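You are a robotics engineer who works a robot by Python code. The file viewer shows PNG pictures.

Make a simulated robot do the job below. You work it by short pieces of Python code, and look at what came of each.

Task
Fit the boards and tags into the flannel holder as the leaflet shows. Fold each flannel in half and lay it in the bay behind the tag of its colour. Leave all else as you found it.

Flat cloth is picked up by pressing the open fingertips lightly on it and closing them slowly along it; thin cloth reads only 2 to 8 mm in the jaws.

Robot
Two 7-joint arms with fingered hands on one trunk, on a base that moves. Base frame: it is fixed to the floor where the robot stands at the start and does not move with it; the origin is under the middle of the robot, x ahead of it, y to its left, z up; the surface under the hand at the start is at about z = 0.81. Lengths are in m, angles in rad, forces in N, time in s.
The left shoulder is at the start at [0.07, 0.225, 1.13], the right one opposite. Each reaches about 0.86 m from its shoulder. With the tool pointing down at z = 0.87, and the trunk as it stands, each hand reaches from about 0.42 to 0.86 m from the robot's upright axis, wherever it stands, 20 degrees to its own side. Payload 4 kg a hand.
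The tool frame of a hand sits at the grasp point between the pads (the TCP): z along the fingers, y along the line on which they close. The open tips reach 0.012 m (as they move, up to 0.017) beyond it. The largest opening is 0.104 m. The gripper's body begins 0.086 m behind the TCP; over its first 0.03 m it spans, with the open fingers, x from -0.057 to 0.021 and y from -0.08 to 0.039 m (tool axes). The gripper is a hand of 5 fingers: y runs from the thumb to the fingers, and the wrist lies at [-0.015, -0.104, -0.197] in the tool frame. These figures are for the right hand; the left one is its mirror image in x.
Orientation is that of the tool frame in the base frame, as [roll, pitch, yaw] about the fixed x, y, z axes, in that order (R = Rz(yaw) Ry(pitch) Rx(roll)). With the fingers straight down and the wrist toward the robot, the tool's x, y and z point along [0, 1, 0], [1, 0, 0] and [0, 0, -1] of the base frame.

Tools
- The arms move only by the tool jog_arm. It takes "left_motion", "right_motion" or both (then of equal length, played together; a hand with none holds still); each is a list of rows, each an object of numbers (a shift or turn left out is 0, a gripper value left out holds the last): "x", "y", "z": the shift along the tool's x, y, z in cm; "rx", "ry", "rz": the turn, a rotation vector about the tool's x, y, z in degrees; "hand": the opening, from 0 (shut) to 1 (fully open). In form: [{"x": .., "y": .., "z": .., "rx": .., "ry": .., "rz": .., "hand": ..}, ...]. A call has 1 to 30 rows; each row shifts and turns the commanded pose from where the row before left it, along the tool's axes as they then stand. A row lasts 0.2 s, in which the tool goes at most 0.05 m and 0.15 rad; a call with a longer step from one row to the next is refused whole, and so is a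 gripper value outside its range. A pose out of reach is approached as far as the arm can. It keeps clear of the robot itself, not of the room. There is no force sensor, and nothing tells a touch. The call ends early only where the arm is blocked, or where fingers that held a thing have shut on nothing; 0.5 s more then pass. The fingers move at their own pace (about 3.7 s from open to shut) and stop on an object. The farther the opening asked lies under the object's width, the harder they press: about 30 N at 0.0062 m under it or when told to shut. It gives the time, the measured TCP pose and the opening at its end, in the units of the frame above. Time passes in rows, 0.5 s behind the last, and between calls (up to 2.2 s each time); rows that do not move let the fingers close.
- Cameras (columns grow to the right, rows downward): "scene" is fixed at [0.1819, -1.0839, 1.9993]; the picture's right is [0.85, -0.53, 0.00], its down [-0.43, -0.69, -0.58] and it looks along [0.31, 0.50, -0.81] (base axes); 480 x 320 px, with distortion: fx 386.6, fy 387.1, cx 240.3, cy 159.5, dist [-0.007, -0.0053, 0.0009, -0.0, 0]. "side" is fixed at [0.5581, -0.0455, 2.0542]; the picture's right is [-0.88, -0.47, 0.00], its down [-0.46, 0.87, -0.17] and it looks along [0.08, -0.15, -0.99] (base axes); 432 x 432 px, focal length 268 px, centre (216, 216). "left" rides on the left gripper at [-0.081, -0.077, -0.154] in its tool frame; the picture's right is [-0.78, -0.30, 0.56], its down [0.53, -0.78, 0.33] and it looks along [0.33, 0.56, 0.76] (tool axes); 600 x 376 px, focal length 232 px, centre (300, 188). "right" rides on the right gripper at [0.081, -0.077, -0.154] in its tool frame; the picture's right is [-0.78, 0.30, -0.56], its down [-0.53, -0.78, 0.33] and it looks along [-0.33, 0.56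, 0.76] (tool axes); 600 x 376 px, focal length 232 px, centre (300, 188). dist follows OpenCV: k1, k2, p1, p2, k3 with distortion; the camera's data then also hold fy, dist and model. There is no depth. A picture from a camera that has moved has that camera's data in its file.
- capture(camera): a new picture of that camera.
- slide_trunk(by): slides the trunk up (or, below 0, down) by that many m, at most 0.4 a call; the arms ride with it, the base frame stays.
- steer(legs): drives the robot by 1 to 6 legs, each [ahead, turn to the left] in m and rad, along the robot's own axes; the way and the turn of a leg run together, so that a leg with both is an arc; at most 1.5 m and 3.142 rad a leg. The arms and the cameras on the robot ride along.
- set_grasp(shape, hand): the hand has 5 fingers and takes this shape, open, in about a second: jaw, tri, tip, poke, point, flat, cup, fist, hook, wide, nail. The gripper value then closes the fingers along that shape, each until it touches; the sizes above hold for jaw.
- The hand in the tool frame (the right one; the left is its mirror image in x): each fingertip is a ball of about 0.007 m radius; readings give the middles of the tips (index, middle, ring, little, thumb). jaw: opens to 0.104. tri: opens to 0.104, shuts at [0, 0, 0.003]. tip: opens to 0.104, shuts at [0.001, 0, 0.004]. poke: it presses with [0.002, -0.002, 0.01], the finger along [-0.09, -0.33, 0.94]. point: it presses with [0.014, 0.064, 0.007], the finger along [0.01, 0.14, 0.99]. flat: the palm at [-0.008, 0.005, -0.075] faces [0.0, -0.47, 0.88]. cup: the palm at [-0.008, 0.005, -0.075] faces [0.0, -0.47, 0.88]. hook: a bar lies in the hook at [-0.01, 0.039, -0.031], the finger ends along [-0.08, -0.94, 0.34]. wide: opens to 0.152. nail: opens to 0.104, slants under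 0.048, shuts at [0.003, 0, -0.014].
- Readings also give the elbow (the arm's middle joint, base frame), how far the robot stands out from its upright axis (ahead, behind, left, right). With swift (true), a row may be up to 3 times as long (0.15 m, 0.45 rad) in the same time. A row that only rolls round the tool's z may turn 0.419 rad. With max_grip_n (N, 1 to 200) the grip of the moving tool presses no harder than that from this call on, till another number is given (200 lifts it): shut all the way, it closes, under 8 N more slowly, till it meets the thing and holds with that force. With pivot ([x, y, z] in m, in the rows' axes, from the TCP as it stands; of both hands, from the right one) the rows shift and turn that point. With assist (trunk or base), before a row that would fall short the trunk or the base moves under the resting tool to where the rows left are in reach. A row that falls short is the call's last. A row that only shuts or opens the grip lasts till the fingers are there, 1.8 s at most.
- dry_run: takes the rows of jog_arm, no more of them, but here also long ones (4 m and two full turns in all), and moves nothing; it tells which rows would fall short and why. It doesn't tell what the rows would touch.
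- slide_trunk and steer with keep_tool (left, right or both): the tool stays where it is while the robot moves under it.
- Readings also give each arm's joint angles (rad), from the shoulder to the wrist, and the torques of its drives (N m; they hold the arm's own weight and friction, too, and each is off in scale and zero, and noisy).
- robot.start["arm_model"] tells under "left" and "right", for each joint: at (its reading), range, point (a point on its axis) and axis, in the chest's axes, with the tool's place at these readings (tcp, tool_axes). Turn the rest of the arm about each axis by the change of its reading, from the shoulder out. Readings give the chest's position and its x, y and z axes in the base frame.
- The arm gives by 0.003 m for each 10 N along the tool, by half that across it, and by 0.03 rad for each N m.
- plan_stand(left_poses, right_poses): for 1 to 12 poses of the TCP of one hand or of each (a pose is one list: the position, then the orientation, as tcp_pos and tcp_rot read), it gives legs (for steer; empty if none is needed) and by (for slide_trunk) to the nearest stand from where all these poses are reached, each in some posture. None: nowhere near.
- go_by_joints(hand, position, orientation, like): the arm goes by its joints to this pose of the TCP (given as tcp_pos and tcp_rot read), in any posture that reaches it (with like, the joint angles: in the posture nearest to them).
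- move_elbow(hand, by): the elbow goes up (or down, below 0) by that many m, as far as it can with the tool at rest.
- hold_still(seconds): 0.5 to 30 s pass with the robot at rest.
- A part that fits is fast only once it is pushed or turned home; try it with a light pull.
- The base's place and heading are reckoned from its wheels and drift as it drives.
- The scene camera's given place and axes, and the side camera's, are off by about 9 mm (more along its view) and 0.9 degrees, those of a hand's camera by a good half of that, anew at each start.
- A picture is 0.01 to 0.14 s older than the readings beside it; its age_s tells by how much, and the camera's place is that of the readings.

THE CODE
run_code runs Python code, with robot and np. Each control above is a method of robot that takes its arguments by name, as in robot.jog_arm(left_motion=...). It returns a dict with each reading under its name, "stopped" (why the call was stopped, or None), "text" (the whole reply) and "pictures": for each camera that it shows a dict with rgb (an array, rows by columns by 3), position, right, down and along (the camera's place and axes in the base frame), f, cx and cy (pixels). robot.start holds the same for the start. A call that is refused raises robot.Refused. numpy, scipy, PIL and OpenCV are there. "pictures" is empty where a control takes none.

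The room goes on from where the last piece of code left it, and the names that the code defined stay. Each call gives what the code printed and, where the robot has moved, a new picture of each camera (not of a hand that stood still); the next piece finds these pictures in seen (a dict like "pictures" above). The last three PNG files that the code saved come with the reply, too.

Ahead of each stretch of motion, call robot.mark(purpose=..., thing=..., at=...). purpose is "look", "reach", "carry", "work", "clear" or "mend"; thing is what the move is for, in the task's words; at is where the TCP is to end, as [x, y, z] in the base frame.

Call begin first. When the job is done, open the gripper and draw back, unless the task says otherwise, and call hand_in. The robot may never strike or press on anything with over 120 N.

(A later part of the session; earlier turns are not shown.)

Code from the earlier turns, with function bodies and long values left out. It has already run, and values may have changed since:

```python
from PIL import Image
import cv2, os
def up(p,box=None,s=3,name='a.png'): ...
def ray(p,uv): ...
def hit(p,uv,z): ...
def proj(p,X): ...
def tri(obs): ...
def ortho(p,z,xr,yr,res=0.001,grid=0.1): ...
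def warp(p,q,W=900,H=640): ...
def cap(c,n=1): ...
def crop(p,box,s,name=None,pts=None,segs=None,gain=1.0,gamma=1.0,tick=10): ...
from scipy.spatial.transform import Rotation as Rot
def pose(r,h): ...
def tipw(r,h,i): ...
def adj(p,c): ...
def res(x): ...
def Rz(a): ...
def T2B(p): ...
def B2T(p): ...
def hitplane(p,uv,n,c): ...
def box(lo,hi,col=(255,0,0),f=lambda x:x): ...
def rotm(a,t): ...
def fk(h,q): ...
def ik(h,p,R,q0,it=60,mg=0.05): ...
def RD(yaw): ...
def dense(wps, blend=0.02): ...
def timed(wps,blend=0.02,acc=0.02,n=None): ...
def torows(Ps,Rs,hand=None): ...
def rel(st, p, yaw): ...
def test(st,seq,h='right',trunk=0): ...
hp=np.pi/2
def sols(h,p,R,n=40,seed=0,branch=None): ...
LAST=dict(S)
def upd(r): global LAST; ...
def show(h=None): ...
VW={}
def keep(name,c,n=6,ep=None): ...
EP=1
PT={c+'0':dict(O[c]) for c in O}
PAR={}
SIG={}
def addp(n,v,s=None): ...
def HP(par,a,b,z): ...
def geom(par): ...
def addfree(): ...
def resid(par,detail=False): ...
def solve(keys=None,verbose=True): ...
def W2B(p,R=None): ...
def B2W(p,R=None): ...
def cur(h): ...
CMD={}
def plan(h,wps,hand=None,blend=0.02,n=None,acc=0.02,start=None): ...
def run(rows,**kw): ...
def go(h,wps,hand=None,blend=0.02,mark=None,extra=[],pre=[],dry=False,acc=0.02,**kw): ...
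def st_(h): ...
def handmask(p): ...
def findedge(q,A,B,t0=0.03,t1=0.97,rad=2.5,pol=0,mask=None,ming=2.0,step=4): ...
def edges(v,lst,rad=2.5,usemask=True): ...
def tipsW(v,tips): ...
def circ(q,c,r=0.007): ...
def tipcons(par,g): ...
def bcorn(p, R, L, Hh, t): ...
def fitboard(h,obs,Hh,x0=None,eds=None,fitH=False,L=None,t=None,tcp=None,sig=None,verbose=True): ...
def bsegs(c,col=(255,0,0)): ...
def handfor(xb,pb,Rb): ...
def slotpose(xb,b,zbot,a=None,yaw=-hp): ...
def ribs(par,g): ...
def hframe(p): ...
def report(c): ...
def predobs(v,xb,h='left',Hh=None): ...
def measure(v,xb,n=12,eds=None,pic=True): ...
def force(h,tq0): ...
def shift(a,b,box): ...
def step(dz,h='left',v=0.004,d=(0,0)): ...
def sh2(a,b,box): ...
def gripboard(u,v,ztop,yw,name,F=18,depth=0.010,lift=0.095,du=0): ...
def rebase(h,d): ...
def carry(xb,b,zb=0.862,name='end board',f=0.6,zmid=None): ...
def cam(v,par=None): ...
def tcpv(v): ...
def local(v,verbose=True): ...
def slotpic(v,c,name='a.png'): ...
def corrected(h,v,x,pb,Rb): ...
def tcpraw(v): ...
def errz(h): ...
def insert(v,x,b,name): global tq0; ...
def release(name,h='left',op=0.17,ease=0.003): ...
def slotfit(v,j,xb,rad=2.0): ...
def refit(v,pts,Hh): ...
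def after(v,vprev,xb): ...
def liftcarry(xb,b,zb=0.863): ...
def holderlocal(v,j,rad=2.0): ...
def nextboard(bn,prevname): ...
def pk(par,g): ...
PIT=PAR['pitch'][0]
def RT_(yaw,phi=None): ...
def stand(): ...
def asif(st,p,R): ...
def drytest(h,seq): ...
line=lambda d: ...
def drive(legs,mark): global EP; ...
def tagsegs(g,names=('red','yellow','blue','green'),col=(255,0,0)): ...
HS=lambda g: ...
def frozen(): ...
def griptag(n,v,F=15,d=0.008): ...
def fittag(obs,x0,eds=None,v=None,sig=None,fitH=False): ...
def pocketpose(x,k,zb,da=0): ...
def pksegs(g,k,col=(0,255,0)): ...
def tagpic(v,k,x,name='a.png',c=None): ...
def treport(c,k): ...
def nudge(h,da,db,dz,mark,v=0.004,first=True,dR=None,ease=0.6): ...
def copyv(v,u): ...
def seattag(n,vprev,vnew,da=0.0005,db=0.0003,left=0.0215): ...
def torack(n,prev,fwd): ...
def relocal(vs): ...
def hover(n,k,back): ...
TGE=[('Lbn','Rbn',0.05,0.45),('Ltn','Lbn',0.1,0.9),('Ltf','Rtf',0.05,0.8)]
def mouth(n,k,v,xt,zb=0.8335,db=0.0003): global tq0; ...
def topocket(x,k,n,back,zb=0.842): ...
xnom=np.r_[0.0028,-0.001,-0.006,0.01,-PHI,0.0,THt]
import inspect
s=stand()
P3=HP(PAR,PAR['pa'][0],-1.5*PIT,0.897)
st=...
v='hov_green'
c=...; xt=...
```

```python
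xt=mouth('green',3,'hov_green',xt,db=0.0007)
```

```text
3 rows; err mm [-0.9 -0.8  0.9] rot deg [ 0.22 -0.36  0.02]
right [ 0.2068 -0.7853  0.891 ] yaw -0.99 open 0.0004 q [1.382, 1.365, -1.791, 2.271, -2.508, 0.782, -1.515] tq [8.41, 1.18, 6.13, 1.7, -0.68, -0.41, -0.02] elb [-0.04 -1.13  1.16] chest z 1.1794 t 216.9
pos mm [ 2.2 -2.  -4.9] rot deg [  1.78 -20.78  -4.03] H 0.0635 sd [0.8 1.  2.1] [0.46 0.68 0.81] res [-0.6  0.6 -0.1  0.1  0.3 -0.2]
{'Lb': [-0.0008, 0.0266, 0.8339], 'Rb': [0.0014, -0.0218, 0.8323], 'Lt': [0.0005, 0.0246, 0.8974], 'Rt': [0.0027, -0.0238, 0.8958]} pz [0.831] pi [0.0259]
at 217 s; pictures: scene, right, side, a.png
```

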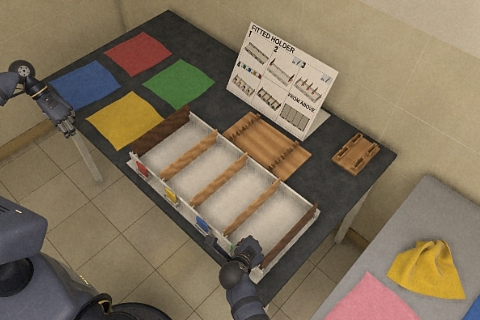

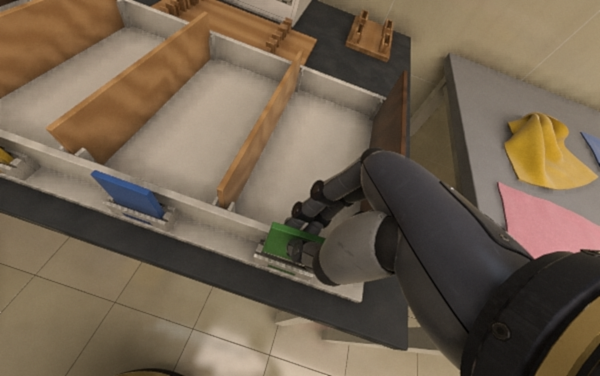

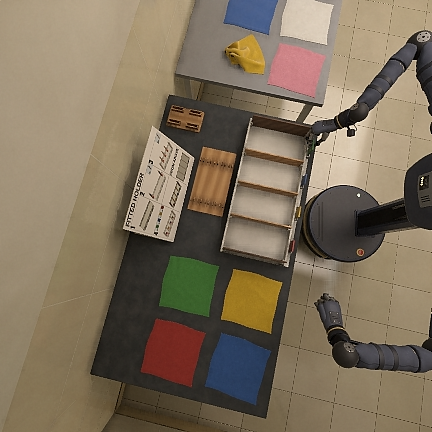

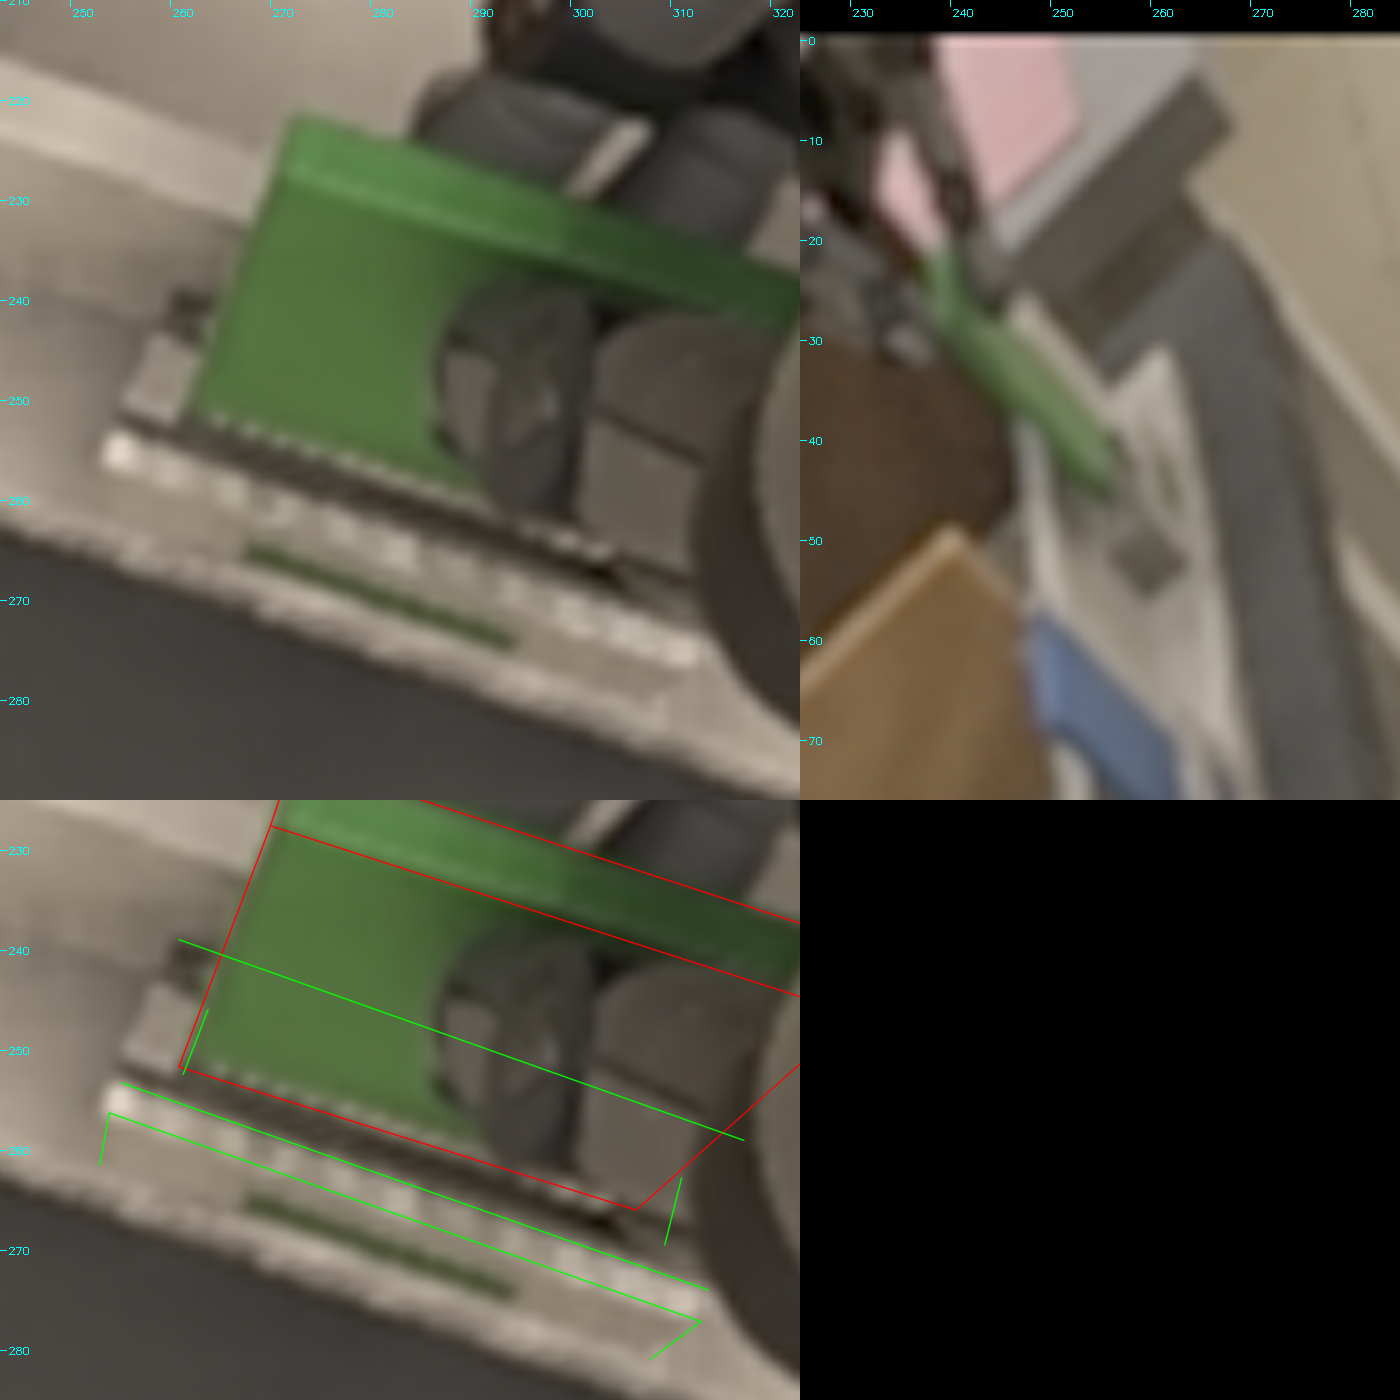

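```python
w='mouth_green'
x3,c=fittag({w:dict(Lbn=(261.8,250.7),Ltn=(270.7,227.3),Ltf=(272.7,221))},xt[:6],v=w,eds={w:TGE[1:]});treport(c,3)
p,R=corrected('right',w,x3,HP(PAR,PAR['pa'][0]-0.0008,(1.5-3)*PIT+0.0007,0.8322+x3[6]),RD(PAR['H'][2]))
pc,Rc=B2W(*CMD['right']);print(p-pc,np.degrees(Rot.from_matrix(R@Rc.T).as_rotvec()))
go('right',[(p,R,0.004)],mark=('carry','green tag'))
w3='mouth_green2';keep(w3,'right',14);copyv(w3,'hov_green')
tq0=LAST['right_joint torques']
x4,c=fittag({},x3[:6],v=w3,eds={w3:TGE});treport(c,3)
Image.fromarray(np.vstack([np.hstack([crop(cam(k),(243,210,323,290),9,gamma=0.7) for k in (w3,'mouth_yellow')]),np.hstack([crop(cam(w3),(243,210,323,290),9,gamma=0.7,segs=bsegs(c)+pksegs(geom(PAR),3)),crop(cam('mouth_blue3'),(243,210,323,290),9,gamma=0.7)])])).save('a.png')
```

```text
pos mm [ 1.7 -1.5 -3.9] rot deg [  0.85 -20.74  -4.27] H 0.0635 sd [0.8 1.  2. ] [0.82 0.58 0.77] res [-0.5 -0.1 -0.6  0.4 -0.3 -0.2  0.4  0.3  0.3 -0. ]
{'Lb': [0.0007, 0.0265, 0.8328], 'Rb': [0.003, -0.0219, 0.8312], 'Lt': [0.001, 0.0245, 0.8963], 'Rt': [0.0033, -0.024, 0.8947]} pz [0.831] pi [0.0259]
[-0.0029  0.0002  0.0002] [-1.874  -0.2153 -2.724 ]
5 rows; err mm [-0.8 -0.5  0.5] rot deg [ 0.01 -0.06  0.29]
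right [ 0.2039 -0.7847  0.8908] yaw -3.46 open 0.0004 q [1.377, 1.342, -1.782, 2.3, -2.545, 0.88, -1.452] tq [9.14, 0.73, 5.95, 1.71, -0.67, -0.24, -0.02] elb [-0.03 -1.13  1.16] chest z 1.1794 t 218.1
pos mm [ 1.7 -1.2 -3.1] rot deg [  3.03 -21.19  -3.59] H 0.0635 sd [0.8 0.9 1.9] [0.42 0.68 0.8 ] res [-0.2  0.2  0.  -0.   0.1  0. ]
{'Lb': [-0.0033, 0.025, 0.8308], 'Rb': [-0.0033, -0.0235, 0.8313], 'Lt': [-0.0004, 0.0256, 0.8942], 'Rt': [-0.0004, -0.0229, 0.8947]} pz [0.831] pi [0.0259]
at 218 s; pictures: scene, side, a.png
```

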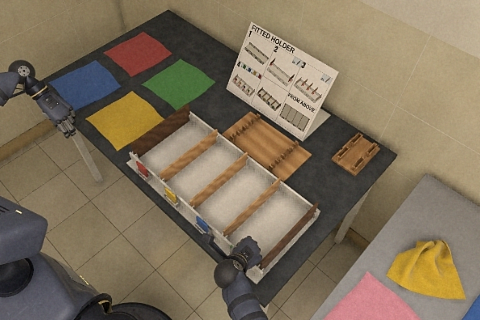

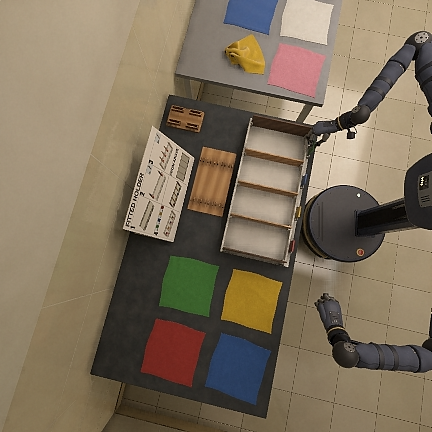

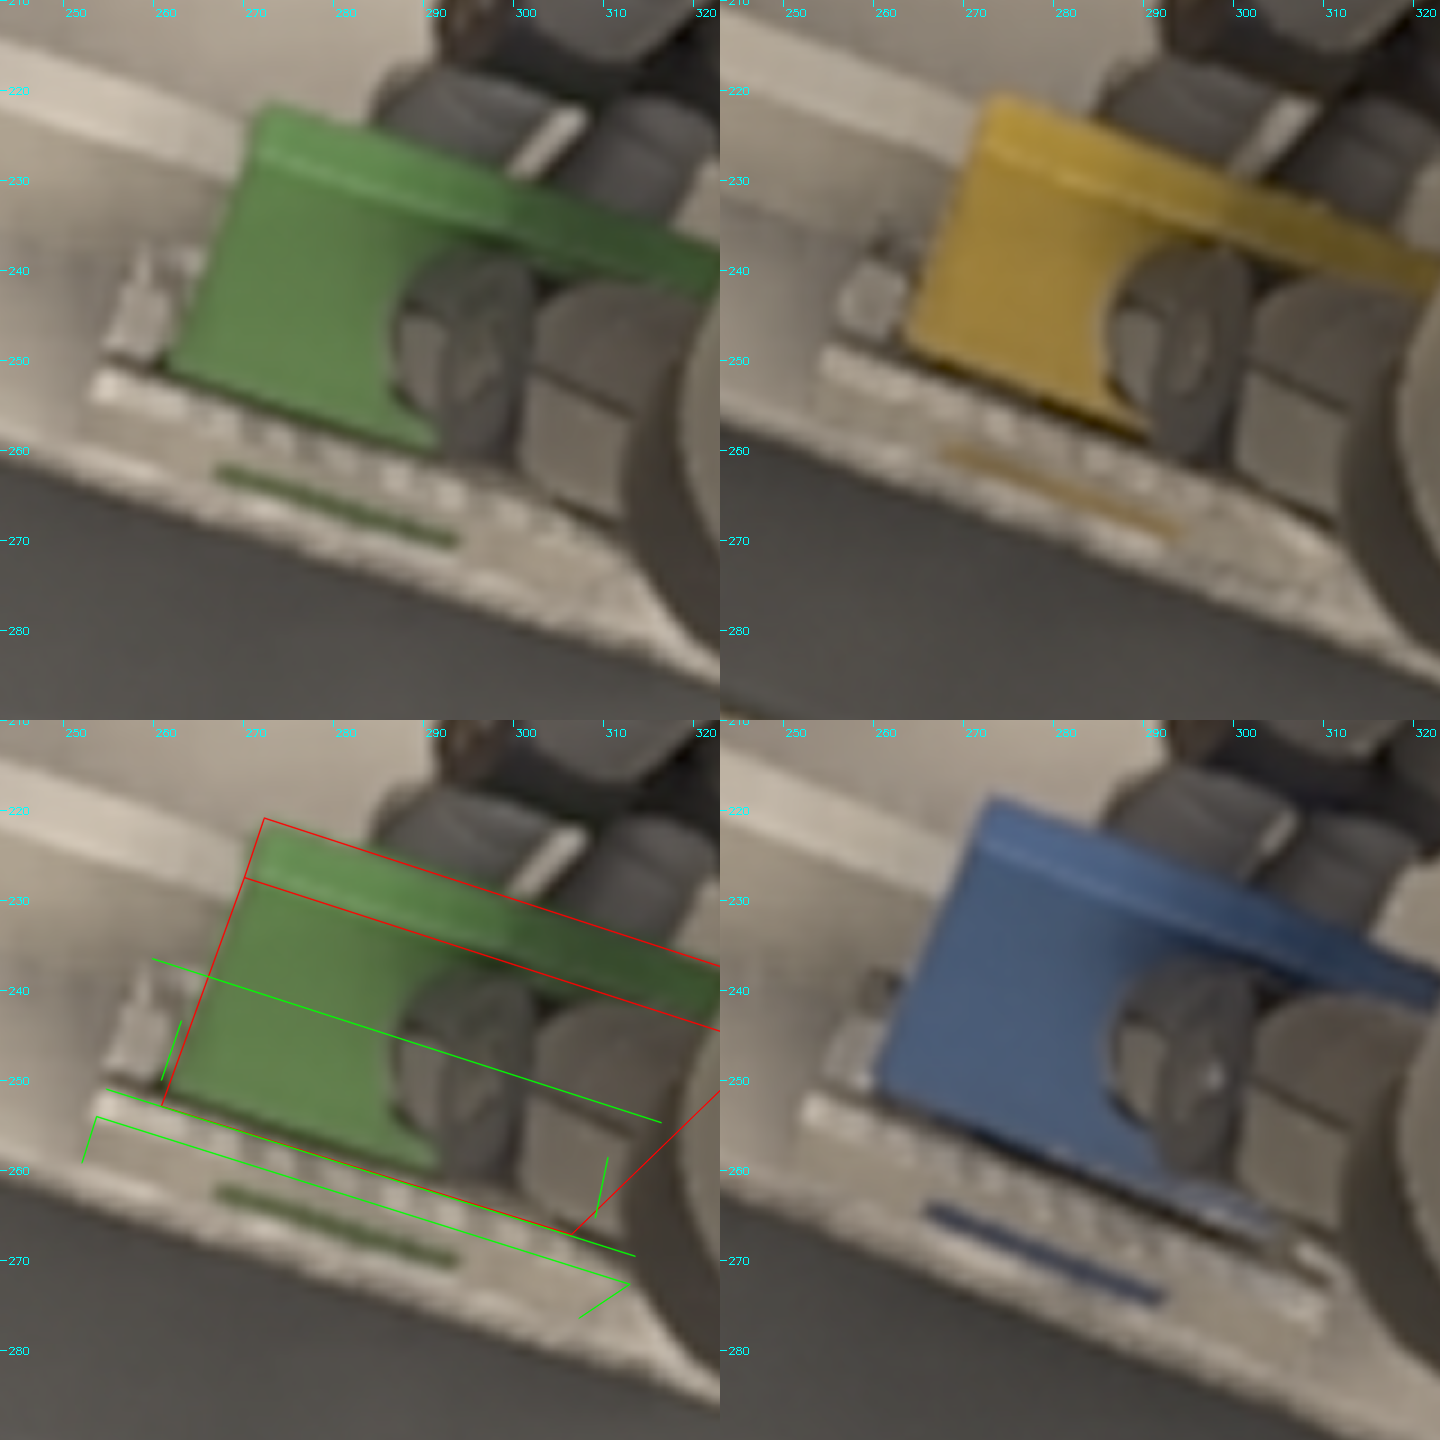

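```python
ok=seattag('green','mouth_green2','in_green',da=0.0009,db=0.0,left=0.0235)
print(ok,cur('right')[0])
w='in_green' if ok else 'in_greena'
Image.fromarray(np.hstack([crop(cam('mouth_green2'),(243,210,323,290),8,gamma=0.8),crop(cam(w),(243,210,323,290),8,gamma=0.8)])).save('a.png')
```

```text
3 rows; err mm [-1.3 -0.6  0.7] rot deg [ 0.01 -0.06  0.29]
right [ 0.2044 -0.7849  0.883 ] yaw -3.46 open 0.0004 q [1.358, 1.333, -1.787, 2.288, -2.574, 0.867, -1.436] tq [8.21, 0.81, 5.58, 1.5, -0.63, -0.31, -0.03] elb [-0.03 -1.13  1.15] chest z 1.1794 t 219.0
in-hand shift (array([ 0.1 , -0.07]), 0.993) give 0.20000000000020002 [-0.4 -0.3  1.8]
5 rows; err mm [-1.2 -0.5  3.8] rot deg [ 0.12 -0.28  0.26]
right [ 0.2044 -0.7848  0.8666] yaw -3.48 open 0.0004 q [1.311, 1.316, -1.796, 2.262, -2.644, 0.843, -1.396] tq [6.43, 1.19, 3.5, 1.32, -0.15, -0.03, -0.23] elb [-0.03 -1.13  1.15] chest z 1.1796 t 220.3
in-hand shift (array([-2.72, -0.21]), 0.905) give 3.3000000000004137 [1.7 0.3 5.2]
True [ 0.2044 -0.7848  0.8666]
at 220 s; pictures: scene, right, side, a.png
```

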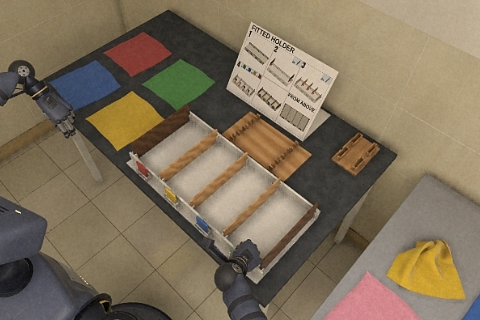

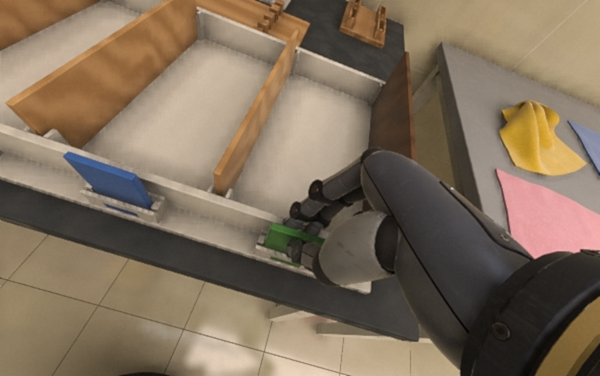

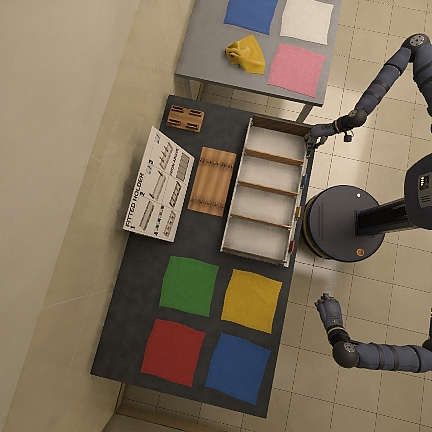

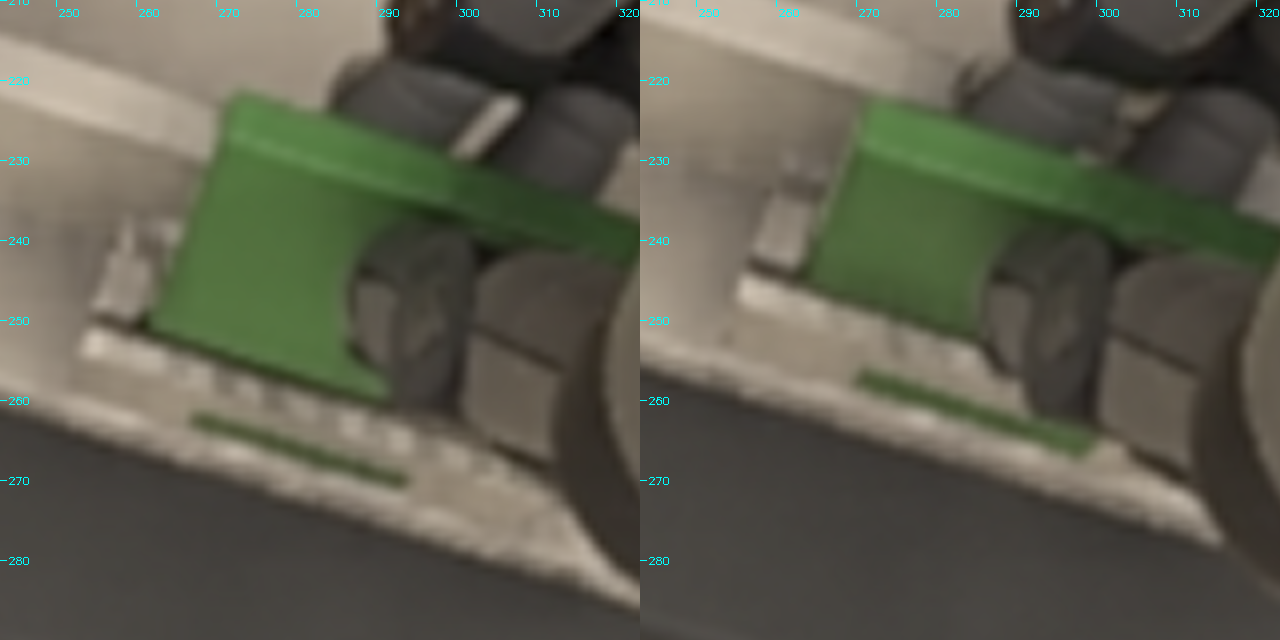

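```python
keep('sideF','side',16);keep('sceneF','scene',16)
print({k:np.round(v,4) for k,v in PAR.items() if k.startswith('p_') or k in('zt','T0','tab','hz','z0')})
print([k for k in PAR if not k.startswith(('v_','p_','e'))])
print(LAST['left_fingertips'],LAST['left_opening'])
for h in('left','right'): print(h,[j['range'] for j in robot.start['arm_model'][h]['joints']] if 'joints' in robot.start['arm_model'][h] else robot.start['arm_model'][h])
```

```text
{'zt': array([0.8018]), 'p_bFR': array([0.4137, 0.1248, 0.8039]), 'p_bNR': array([0.1847, 0.1484, 0.8037]), 'p_fBL': array([ 0.7472, -0.494 ,  0.8388]), 'p_fTL': array([ 0.7735, -0.4937,  0.8856]), 'p_fTR': array([ 0.7757, -0.6135,  0.8853]), 'p_gFL': array([0.713 , 0.0815, 0.8037]), 'p_gFR': array([ 0.7211, -0.1476,  0.8038]), 'p_gNL': array([0.4829, 0.0737, 0.8037]), 'p_gNR': array([ 0.4896, -0.1546,  0.8041]), 'p_kFR': array([ 0.9056, -0.8694,  0.8163]), 'p_kNL': array([ 0.7397, -0.7613,  0.8126]), 'p_kNR': array([ 0.7374, -0.8687,  0.8114]), 'p_lBL': array([ 0.7233, -0.2089,  0.8031]), 'p_lTL': array([ 0.8749, -0.2071,  1.0647]), 'p_lTR': array([ 0.8815, -0.6273,  1.0644]), 'p_lfR': array([ 0.9102, -0.6336,  0.8158]), 'p_qFL': array([ 0.6998, -0.376 ,  0.8092]), 'p_qFR': array([ 0.7039, -0.6966,  0.8071]), 'p_rFL': array([0.716 , 0.362 , 0.8038]), 'p_rFR': array([0.7111, 0.1345, 0.8038]), 'p_tFR': array([ 0.9397, -0.9293,  0.8015]), 'p_tNR': array([ 0.1631, -0.9417,  0.8007]), 'p_yFL': array([0.4309, 0.0716, 0.8038]), 'p_yNL': array([0.2009, 0.0799, 0.8039]), 'p_yNR': array([ 0.1932, -0.1507,  0.8041]), 'p_lBR': array([ 0.7294, -0.6301,  0.8059]), 'p_kFL': array([ 0.9091, -0.7606,  0.8111]), 'p_qNR': array([ 0.536 , -0.6984,  0.8072])}
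['c_scene', 'c_side', 'c_left', 'c_right', 'zt', 'H', 'hL', 'htw', 'hzw', 'hzf', 'hD', 'hlip', 'Bl1', 'Bl2', 'Bl3', 'Bd1', 'Bd2', 'bL', 'bzl', 'bzd', 'bt', 'pitch', 'ro', 'rp', 'rw', 'pa', 'po', 'pt', 'pl', 'pz', 'pi', 'pw', 'pe', 'pz2', 'tW', 'tT', 'tz', 'tyaw', 'Tred', 'Tyellow', 'Tblue', 'Tgreen']
[[-0.0077, 0.0203, 0.0042], [0.0094, 0.0194, 0.0042], [0.0257, -0.0076, -0.0548], [0.0359, -0.0078, -0.062], [0.0004, -0.0213, 0.0032]] 0.0272
left {'at': [1.35822, 0.54838, -0.94387, 1.6921, 0.87685, -1.71339, 0.8601], 'range': [[-1.15192, 2.96706], [-0.40143, 2.56563], [-2.56563, 2.56563], [0.03491, 2.51327], [-2.86234, 2.86234], [-2.00713, 2.00713], [-3.00197, 3.00197]], 'point': [[0.0698, 0.1551, 0.0001], [0.0698, 0.2251, 0.0001], [0.1524, 0.2767, -0.0178], [0.3558, 0.3833, -0.0496], [0.4165, 0.3177, -0.0022], [0.5075, 0.1598, 0.1038], [0.5405, 0.1598, 0.0599]], 'axis': [[0.0, -1.0, 0.0001], [0.2109, 0.0001, 0.9775], [-0.8342, -0.5212, 0.18], [0.1282, -0.5007, -0.8561], [-0.4315, 0.7491, -0.5027], [-0.6045, -0.6537, -0.4552], [-0.6015, -0.0001, 0.7989]], 'slides': [False, False, False, False, False, False, False], 'tcp': [0.6118, 0.1447, -0.0935], 'tool_axes': [[-0.0016, 1.0, -0.001], [1.0, 0.0016, -0.0004], [-0.0004, -0.001, -1.0]]}
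right {'at': [1.03603, 1.2158, -0.42237, 2.00695, -1.87187, 1.69995, -2.58483], 'range': [[-1.15192, 2.96706], [-0.40143, 2.56563], [-2.56563, 2.56563], [0.03491, 2.51327], [-2.86234, 2.86234], [-2.00713, 2.00713], [-3.00197, 3.00197]], 'point': [[0.0698, -0.1549, 0.0001], [0.0698, -0.2249, 0.0001], [0.0994, -0.3177, -0.0174], [0.1844, -0.5315, -0.0465], [0.2555, -0.4952, 0.0156], [0.3809, -0.3844, 0.1439], [0.414, -0.3844, 0.0999]], 'axis': [[0.0, -1.0, 0.0001], [-0.5096, -0.0001, -0.8604], [0.299, -0.9377, -0.177], [-0.527, -0.3169, 0.7886], [0.5947, 0.5254, 0.6085], [-0.4235, 0.8481, -0.3183], [0.6011, 0.0003, -0.7992]], 'slides': [False, False, False, False, False, False, False], 'tcp': [0.4851, -0.3694, -0.0535], 'tool_axes': [[-0.0014, 1.0, -0.0008], [1.0, 0.0014, -0.0009], [-0.0009, -0.0008, -1.0]]}
at 220 s; pictures: none, as the robot has not moved
```

```python
a=ortho(cam('sideF'),0.804,(0.1,0.85),(-0.3,0.5),0.001);b=ortho(cam('sceneF'),0.804,(0.1,0.85),(-0.3,0.5),0.001)
Image.fromarray(np.hstack([a,b])).save('a.png')
a=ortho(cam('sideF'),0.0,(-1.0,1.1),(-0.6,1.4),0.003,0.2);b=ortho(cam('sceneF'),0.0,(-1.0,1.1),(-0.6,1.4),0.003,0.2)
Image.fromarray(np.hstack([a,b])).save('b.png')
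x=crop(cam('in_green'),(470,85,600,260),5,gamma=0.8);y=crop(cam('rack_green'),(395,75,525,250),5,gamma=0.8)
Image.fromarray(np.hstack([x,y])).save('c.png')
print([k for k in VW if VW[k]['cam']=='left'])
```

```text
['left0', 'left1', 'left2', 'left3', 'left4', 'left5', 'left6', 'left7', 'left8', 'left9', 'left10', 'left11', 'left12', 'left13', 'left14', 'left15', 'left16', 'left170', 'left171', 'left18', 'left19', 'left20', 'left21', 'left22', 'rel_l3', 'pre_l3', 'up_l3', 'left23', 'left24', 'pre_l2', 'left25', 'left26', 'left27', 'left28', 'left29', 'left30', 'left31', 'pre_l1', 'left32', 'left33', 'left34', 'left35', 'left36', 'left38', 'left39', 'left40', 'way_yellow', 'hov_yellowL', 'mouth_yellowL', 'tmpL', 'way_blue', 'hov_blueL', 'mouth_blueL', 'caught_blueL', 'mouth_blue2L', 'mouth_blue3L', 'way_green', 'hov_greenL', 'mouth_greenL']
at 220 s; pictures: a.png, b.png, c.png
```

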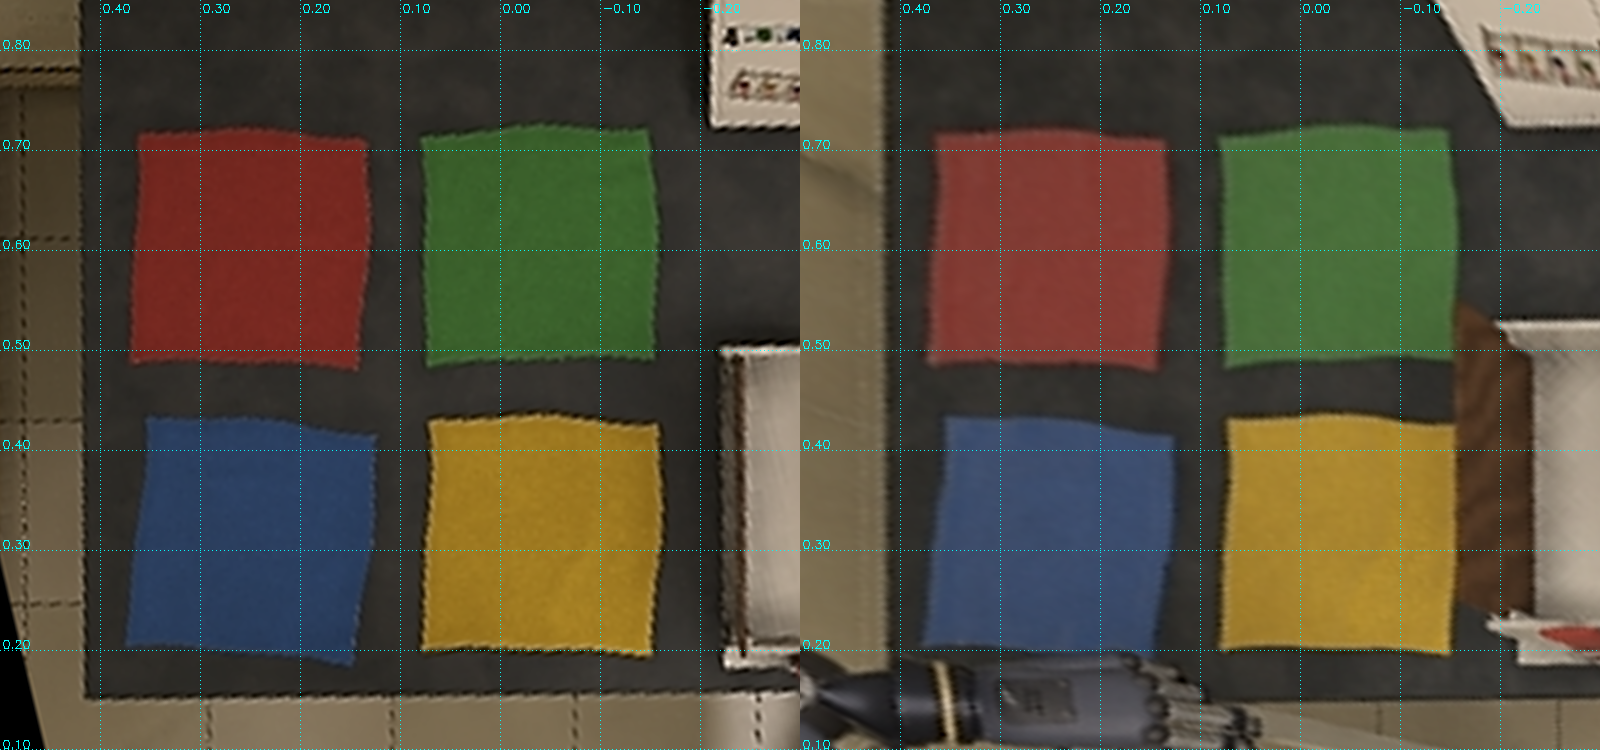

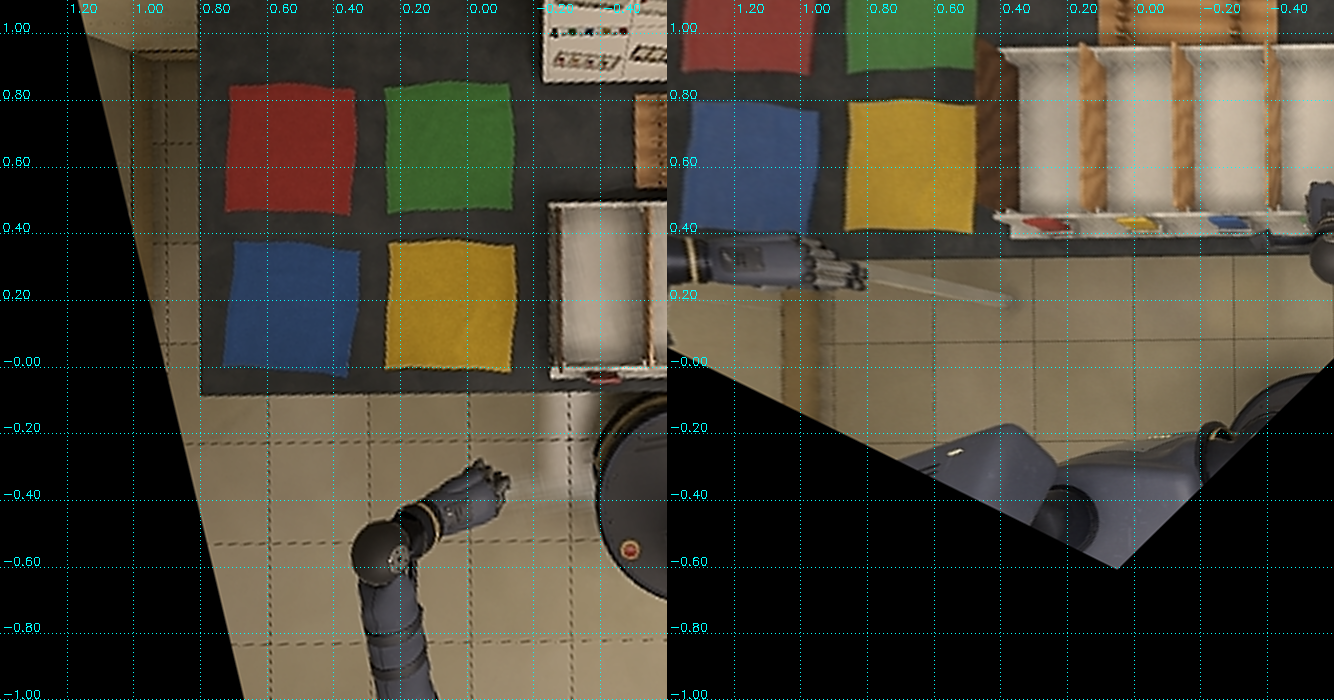

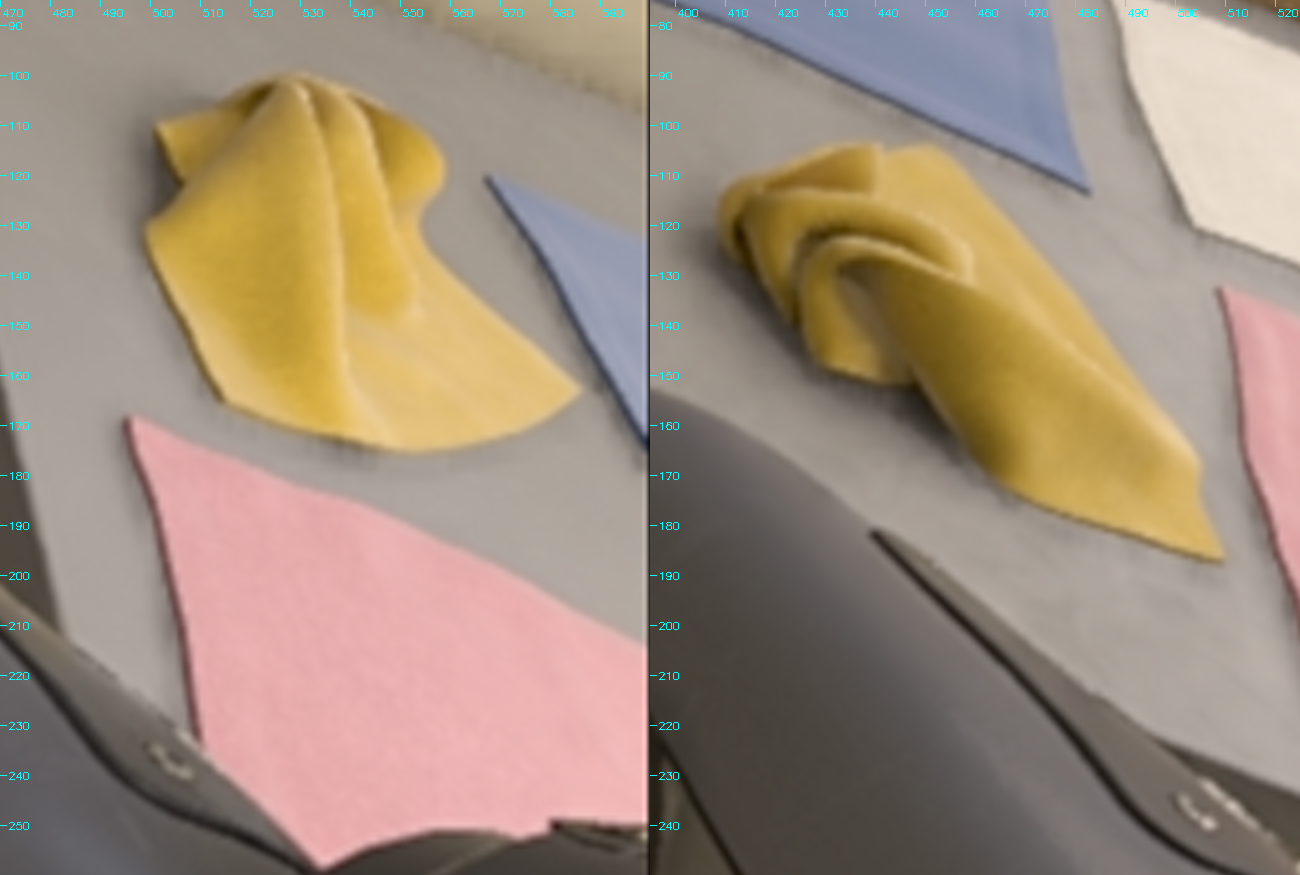

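```python
v='in_green';q=cam(v);P_,R_=tcpv(v)
def intool(uv,x):
    X=hitplane(q,uv,P_+R_@[x,0,0],R_[:,0]);return (R_.T@(X-P_)).round(4)
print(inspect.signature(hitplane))
# grid of tool-plane x=0.017 drawn on the picture
sg=[]
for y in np.arange(-0.06,0.0701,0.01): sg.append((P_+R_@[0.017,y,0.01],P_+R_@[0.017,y,-0.11],(255,0,0) if abs(y)<1e-6 else ((255,255,0) if abs(abs(y)-0.05)<1e-6 else (0,255,255))))
for z in np.arange(-0.11,0.0101,0.01): sg.append((P_+R_@[0.017,-0.06,z],P_+R_@[0.017,0.07,z],(255,0,0) if abs(z)<1e-6 else ((255,255,0) if abs(abs(z)-0.05)<1e-6 else (0,255,0))))
ys=np.arange(-0.1,0.09,0.0002);zs=np.arange(-0.13,0.03,0.0002)
ims=[]
for x in(0.017,0.008):
    G=P_+np.stack(list(np.meshgrid([x],ys,zs,indexing='ij')),-1)[0].transpose(1,0,2)@R_.T
    uv=proj(q,G).astype(np.float32);im=cv2.remap((255*(q['rgb']/255.)**0.6).astype(np.uint8),uv[...,0],uv[...,1],cv2.INTER_CUBIC)
    for y in np.arange(-0.1,0.09,0.01): c_=int(round((y+0.1)/0.0002));im[::5,min(c_,im.shape[1]-1)]=(0,255,255);cv2.putText(im,'%d'%round(y*1000),(c_+2,12),0,0.4,(255,0,0),1)
    for z in np.arange(-0.13,0.03,0.01): r_=int(round((z+0.13)/0.0002));im[min(r_,im.shape[0]-1),::5]=(0,255,255);cv2.putText(im,'%d'%round(z*1000),(2,r_-2),0,0.4,(255,0,0),1)
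    ims.append(im)
Image.fromarray(np.hstack(ims)).save('a.png')
# flannel outlines
im=ortho(cam('sideF'),0.804,(0.1,0.85),(-0.3,0.5),0.001,grid=0).astype(float);im=cv2.GaussianBlur(im,(0,0),1.5)
FL={}
for n,c0 in dict(red=(0.6,0.25),green=(0.6,-0.04),blue=(0.31,0.25),yellow=(0.31,-0.04)).items():
    r0,c_=int((0.85-c0[0])*1000),int((0.5-c0[1])*1000);col=im[r0-30:r0+30,c_-30:c_+30].mean((0,1));bg=im[390:405,150:550].mean((0,1));d=col-bg;d=d-d.mean()
    m=((im-bg)@d/(d@d)>0.5).astype(np.uint8);_,lab=cv2.connectedComponents(m);m=lab==lab[r0,c_];m[:r0-135]=0;m[r0+135:]=0;m[:,:c_-135]=0;m[:,c_+135:]=0
    rr,cc=np.nonzero(m);U=0.85-rr/1000;V=0.5-cc/1000;c=np.array([U.mean(),V.mean()]);a=np.angle((((U-c[0])+1j*(V-c[1]))**4).mean()*-1)/4
    e=np.array([np.cos(a),np.sin(a)]);f=np.array([-e[1],e[0]]);A=(U-c[0])*e[0]+(V-c[1])*e[1];B=(U-c[0])*f[0]+(V-c[1])*f[1]
    print(n,c.round(4),np.degrees(a).round(2),'area',m.sum(),[(round(A[abs(B-b)<0.006].min(),4),round(A[abs(B-b)<0.006].max(),4)) for b in(0.075,0,-0.075)],(B[abs(A)<0.006].min().round(4),B[abs(A)<0.006].max().round(4)))
    FL[n]=(c,a)
```

```text
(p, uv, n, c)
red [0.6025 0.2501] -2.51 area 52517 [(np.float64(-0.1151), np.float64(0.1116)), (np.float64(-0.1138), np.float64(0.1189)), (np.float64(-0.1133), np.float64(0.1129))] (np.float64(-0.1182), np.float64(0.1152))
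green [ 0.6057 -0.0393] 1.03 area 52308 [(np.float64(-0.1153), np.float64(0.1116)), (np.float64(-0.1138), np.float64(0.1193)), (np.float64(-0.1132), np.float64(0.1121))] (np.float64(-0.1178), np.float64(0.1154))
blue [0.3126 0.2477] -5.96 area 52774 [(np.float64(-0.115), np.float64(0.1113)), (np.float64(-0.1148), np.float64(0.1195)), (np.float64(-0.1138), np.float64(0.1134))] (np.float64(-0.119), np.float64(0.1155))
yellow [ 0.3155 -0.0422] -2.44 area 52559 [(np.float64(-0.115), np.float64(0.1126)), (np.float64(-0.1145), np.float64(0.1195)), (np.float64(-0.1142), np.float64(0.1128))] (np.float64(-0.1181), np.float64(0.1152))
at 220 s; pictures: a.png
```

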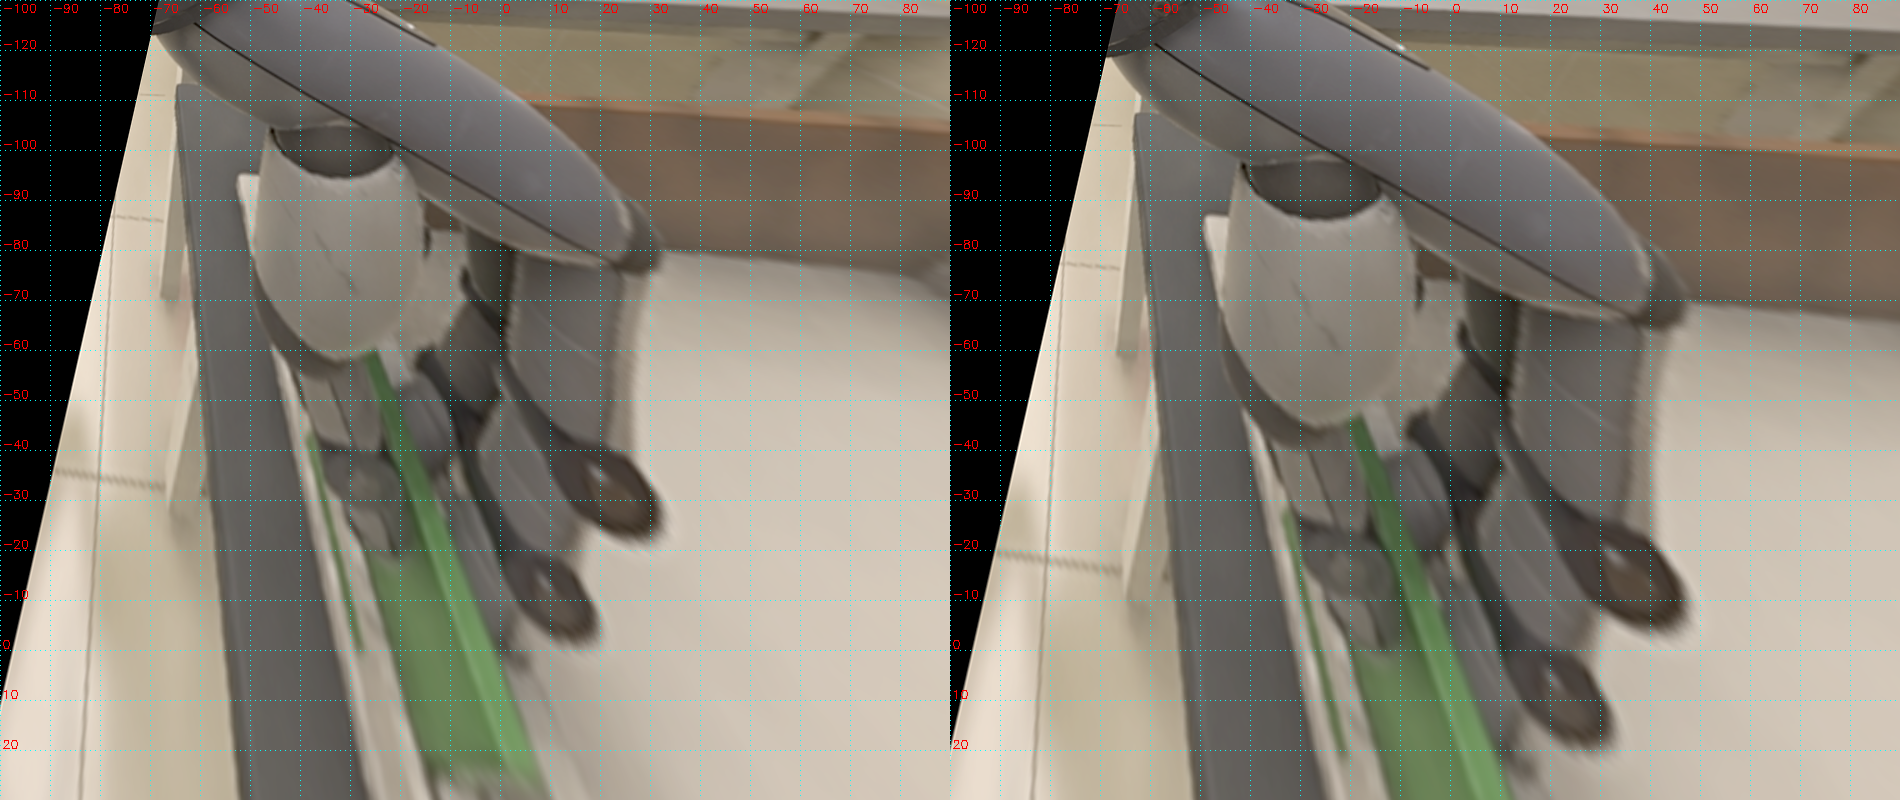

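```python
SEP=0.15;PH2=np.radians(18);ZT=PAR['zt'][0];ZF=PAR['hzf'][0];HY=PAR['H'][2]
def Rxy(t,ph): return Rot.from_rotvec([t,0,0]).as_matrix()@Rot.from_rotvec([0,ph,0]).as_matrix()
def pair(c,yaw,t=0,sep=None,ph=None):
    sep=sep or SEP;ph=PH2 if ph is None else ph;R=RD(yaw);c=np.array(c,float)
    return dict(left=(c+R[:,0]*sep/2,R@Rxy(t,-ph)),right=(c-R[:,0]*sep/2,R@Rxy(t,ph)))
def bay(k,a,b,z): return HP(PAR,a,(1.5-k)*PIT+b,z)
def dry2(seq,full=False):
    rows={}
    for h in('left','right'):
        W=[pose(LAST,h)]+[W2B(*asif(st,*pp[h])) for st,pp in seq]
        rows[h+'_motion']=torows(np.array([w[0] for w in W]),np.array([w[1] for w in W]))
    try: r=robot.dry_run(**rows)
    except robot.Refused as e: return 'REF '+str(e)
    return r['text'] if full else r['text'].split('\n')[0][:260]
D=np.radians
def picks(n,st):
    c,a=FL[n];return [(st,pair([*c,z],a)) for z in(0.95,0.812,1.03)]
def lays(k,st):
    return [(st,pair(bay(k,-0.135,b,z),HY-hp)) for b,z in((0.03,1.03),(0.06,0.92),(-0.02,0.835))]
s0=stand();up=(s0,dict(left=cur('left'),right=(cur('right')[0]+[0,0,0.1],cur('right')[1])))
print(dry2([up]+picks('yellow',np.array([-0.15,-0.12,D(15)])),True))
for P in([-0.12,-0.05],[-0.12,-0.2]):
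  for n in FL:
    c=FL[n][0];b=np.arctan2(c[1]-P[1],c[0]-P[0])
    for dh in(0,0.2):
        print(P,n,round(np.degrees(b+dh)),dry2([up]+picks(n,np.array([*P,b+dh]))))
```

```text
every row is in reach
left fingertips at the last pose, as now bent (base frame): [[0.335, -0.445, 1.028], [0.332, -0.429, 1.023], [0.3, -0.4, 1.074], [0.297, -0.388, 1.077], [0.293, -0.444, 1.026]]
right fingertips at the last pose, as now bent (base frame): [[0.34, -0.576, 1.027], [0.345, -0.593, 1.02], [0.34, -0.631, 1.081], [0.343, -0.644, 1.083], [0.327, -0.587, 1.024]]
[-0.12, -0.05] red 23 left hand would fall short: row 2, 3, 4 (row 2: the arm is stretched; short by 0.076 m and 0.157 rad; no clear posture reaches the last pose from here; it does with the base 0.1 m ahead and 0.0 to the left; with assist the robot looks for a place from which th
[-0.12, -0.05] red 34 left hand would fall short: row 2, 3, 4 (row 2: joint 4 at its end (1 is at the shoulder); short by 0.144 m and 0.209 rad; no clear posture reaches the last pose from here; it does with the base 0.2 m ahead and 0.0 to the left; with assist the robot looks for 
[-0.12, -0.05] green 1 every row is in reach
[-0.12, -0.05] green 12 every row is in reach
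[-0.12, -0.05] blue 35 every row is in reach
[-0.12, -0.05] blue 46 every row is in reach
[-0.12, -0.05] yellow 1 every row is in reach
[-0.12, -0.05] yellow 12 right hand would fall short: row 2, 3, 4 (row 2: joint 4 at its end (1 is at the shoulder); short by 0.029 m and 0.017 rad; the last pose is in reach with the trunk moved by -0.1 m; with assist the robot looks for a place from which the rows are in reach)
[-0.12, -0.2] red 32 left hand would fall short: row 2, 3, 4 (row 2: joint 4 at its end (1 is at the shoulder); short by 0.232 m and 0.401 rad; no clear posture reaches the last pose from here; it does with the base 0.2 m ahead and 0.0 to the left; with assist the robot looks for 
[-0.12, -0.2] red 43 left hand would fall short: row 2, 3, 4 (row 2: the arm is stretched; short by 0.285 m and 0.332 rad; no clear posture reaches the last pose from here; it does with the base 0.3 m ahead and 0.0 to the left; with assist the robot looks for a place from which th
[-0.12, -0.2] green 12 every row is in reach
[-0.12, -0.2] green 24 left hand would fall short: row 2, 3, 4 (row 2: the arm is stretched; short by 0.017 m and 0.035 rad; no clear posture reaches the last pose from here; it does with the base 0.1 m ahead and 0.0 to the left; it does with the tool turned by [0.401, -0.332, 0.122
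[-0.12, -0.2] blue 46 every row is in reach
[-0.12, -0.2] blue 57 left hand would fall short: row 2, 3, 4 (row 2: the arm is stretched; short by 0.025 m and 0.017 rad; no clear posture reaches the last pose from here; it does with the base 0.1 m ahead and 0.0 to the left; it does with the tool turned by [0.419, -0.314, 0.0] 
[-0.12, -0.2] yellow 20 every row is in reach
[-0.12, -0.2] yellow 31 right hand would fall short: row 2, 4 (row 2: joint 4 at its end (1 is at the shoulder); short by 0.038 m and 0.122 rad; the last pose is in reach with the trunk moved by -0.05 m; with assist the robot looks for a place from which the rows are in reach)
at 220 s; pictures: scene, side
```

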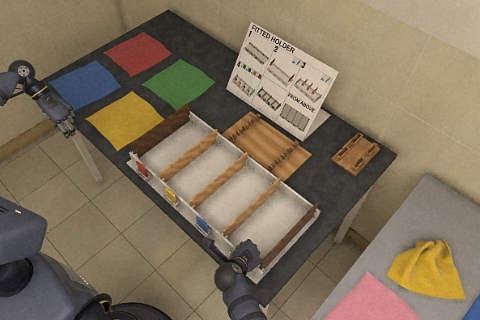

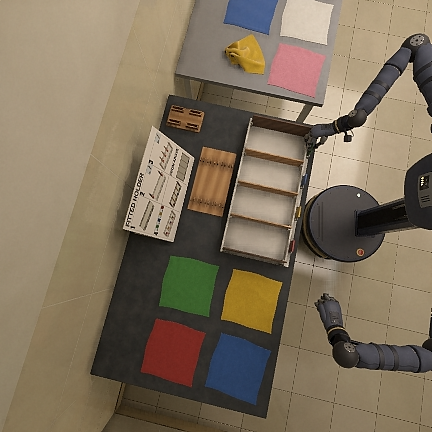

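```python
import time
Z=np.zeros(3);t0=time.time()
for psi in(20,0,-20,-40,-60):
    print('psi',psi)
    for x in(0.75,0.7,0.62,0.54,0.47,0.42):
        s=''
        for y in(0.25,0.15,0.05,-0.05,-0.15,-0.25):
            r=dry2([up,(Z,pair([0.55,0,1.0],D(-15)))]+[(Z,pair([x,y,z],D(psi))) for z in(1.03,0.812,1.03)])
            s+=' ok' if r.startswith('every') else (' L ' if r.startswith('left') else (' R ' if r.startswith('right') else ' ? '))
        print(' ',x,s)
    if time.time()-t0>200: break
print(time.time()-t0)
```

```text
psi 20
  0.75  R  R  R  R  R  L 
  0.7  R  R  ok R  R  L 
  0.62  ok ok ok ok R  R 
  0.54  ok ok ok ok ok R 
  0.47  ok ok ok ok ok R 
  0.42  ok L  L  ok ok R 
psi 0
  0.75  R  R  ok ok L  L 
  0.7  R  ok ok ok ok L 
  0.62  ok ok ok ok ok ok
  0.54  ok ok ok ok ok ok
  0.47  ok ok ok ok ok ok
  0.42  ok ok ok ok ok ok
psi -20
  0.75  L  L  L  L  L  L 
  0.7  L  ok ok ok ok L 
  0.62  ok ok ok ok ok ok
  0.54  ok ok ok ok ok ok
  0.47  ok ok ok ok ok ok
  0.42  ok ok ok R  R  R 
psi -40
  0.75  L  L  L  L  L  L 
  0.7  L  L  L  L  L  L 
  0.62  R  ok ok ok ok L 
  0.54  ok ok ok ok ok ok
  0.47  ok ok ok ok R  R 
  0.42  R  ok ok R  R  R 
psi -60
  0.75  L  L  L  L  L  L 
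  0.7  L  L  L  L  L  L 
  0.62  L  L  L  L  L  L 
  0.54  R  ok ok ok ok L 
  0.47  R  ok ok ok ok R 
  0.42  R  ok ok ok R  R 
45.338802099227905
at 220 s; pictures: scene, side
```

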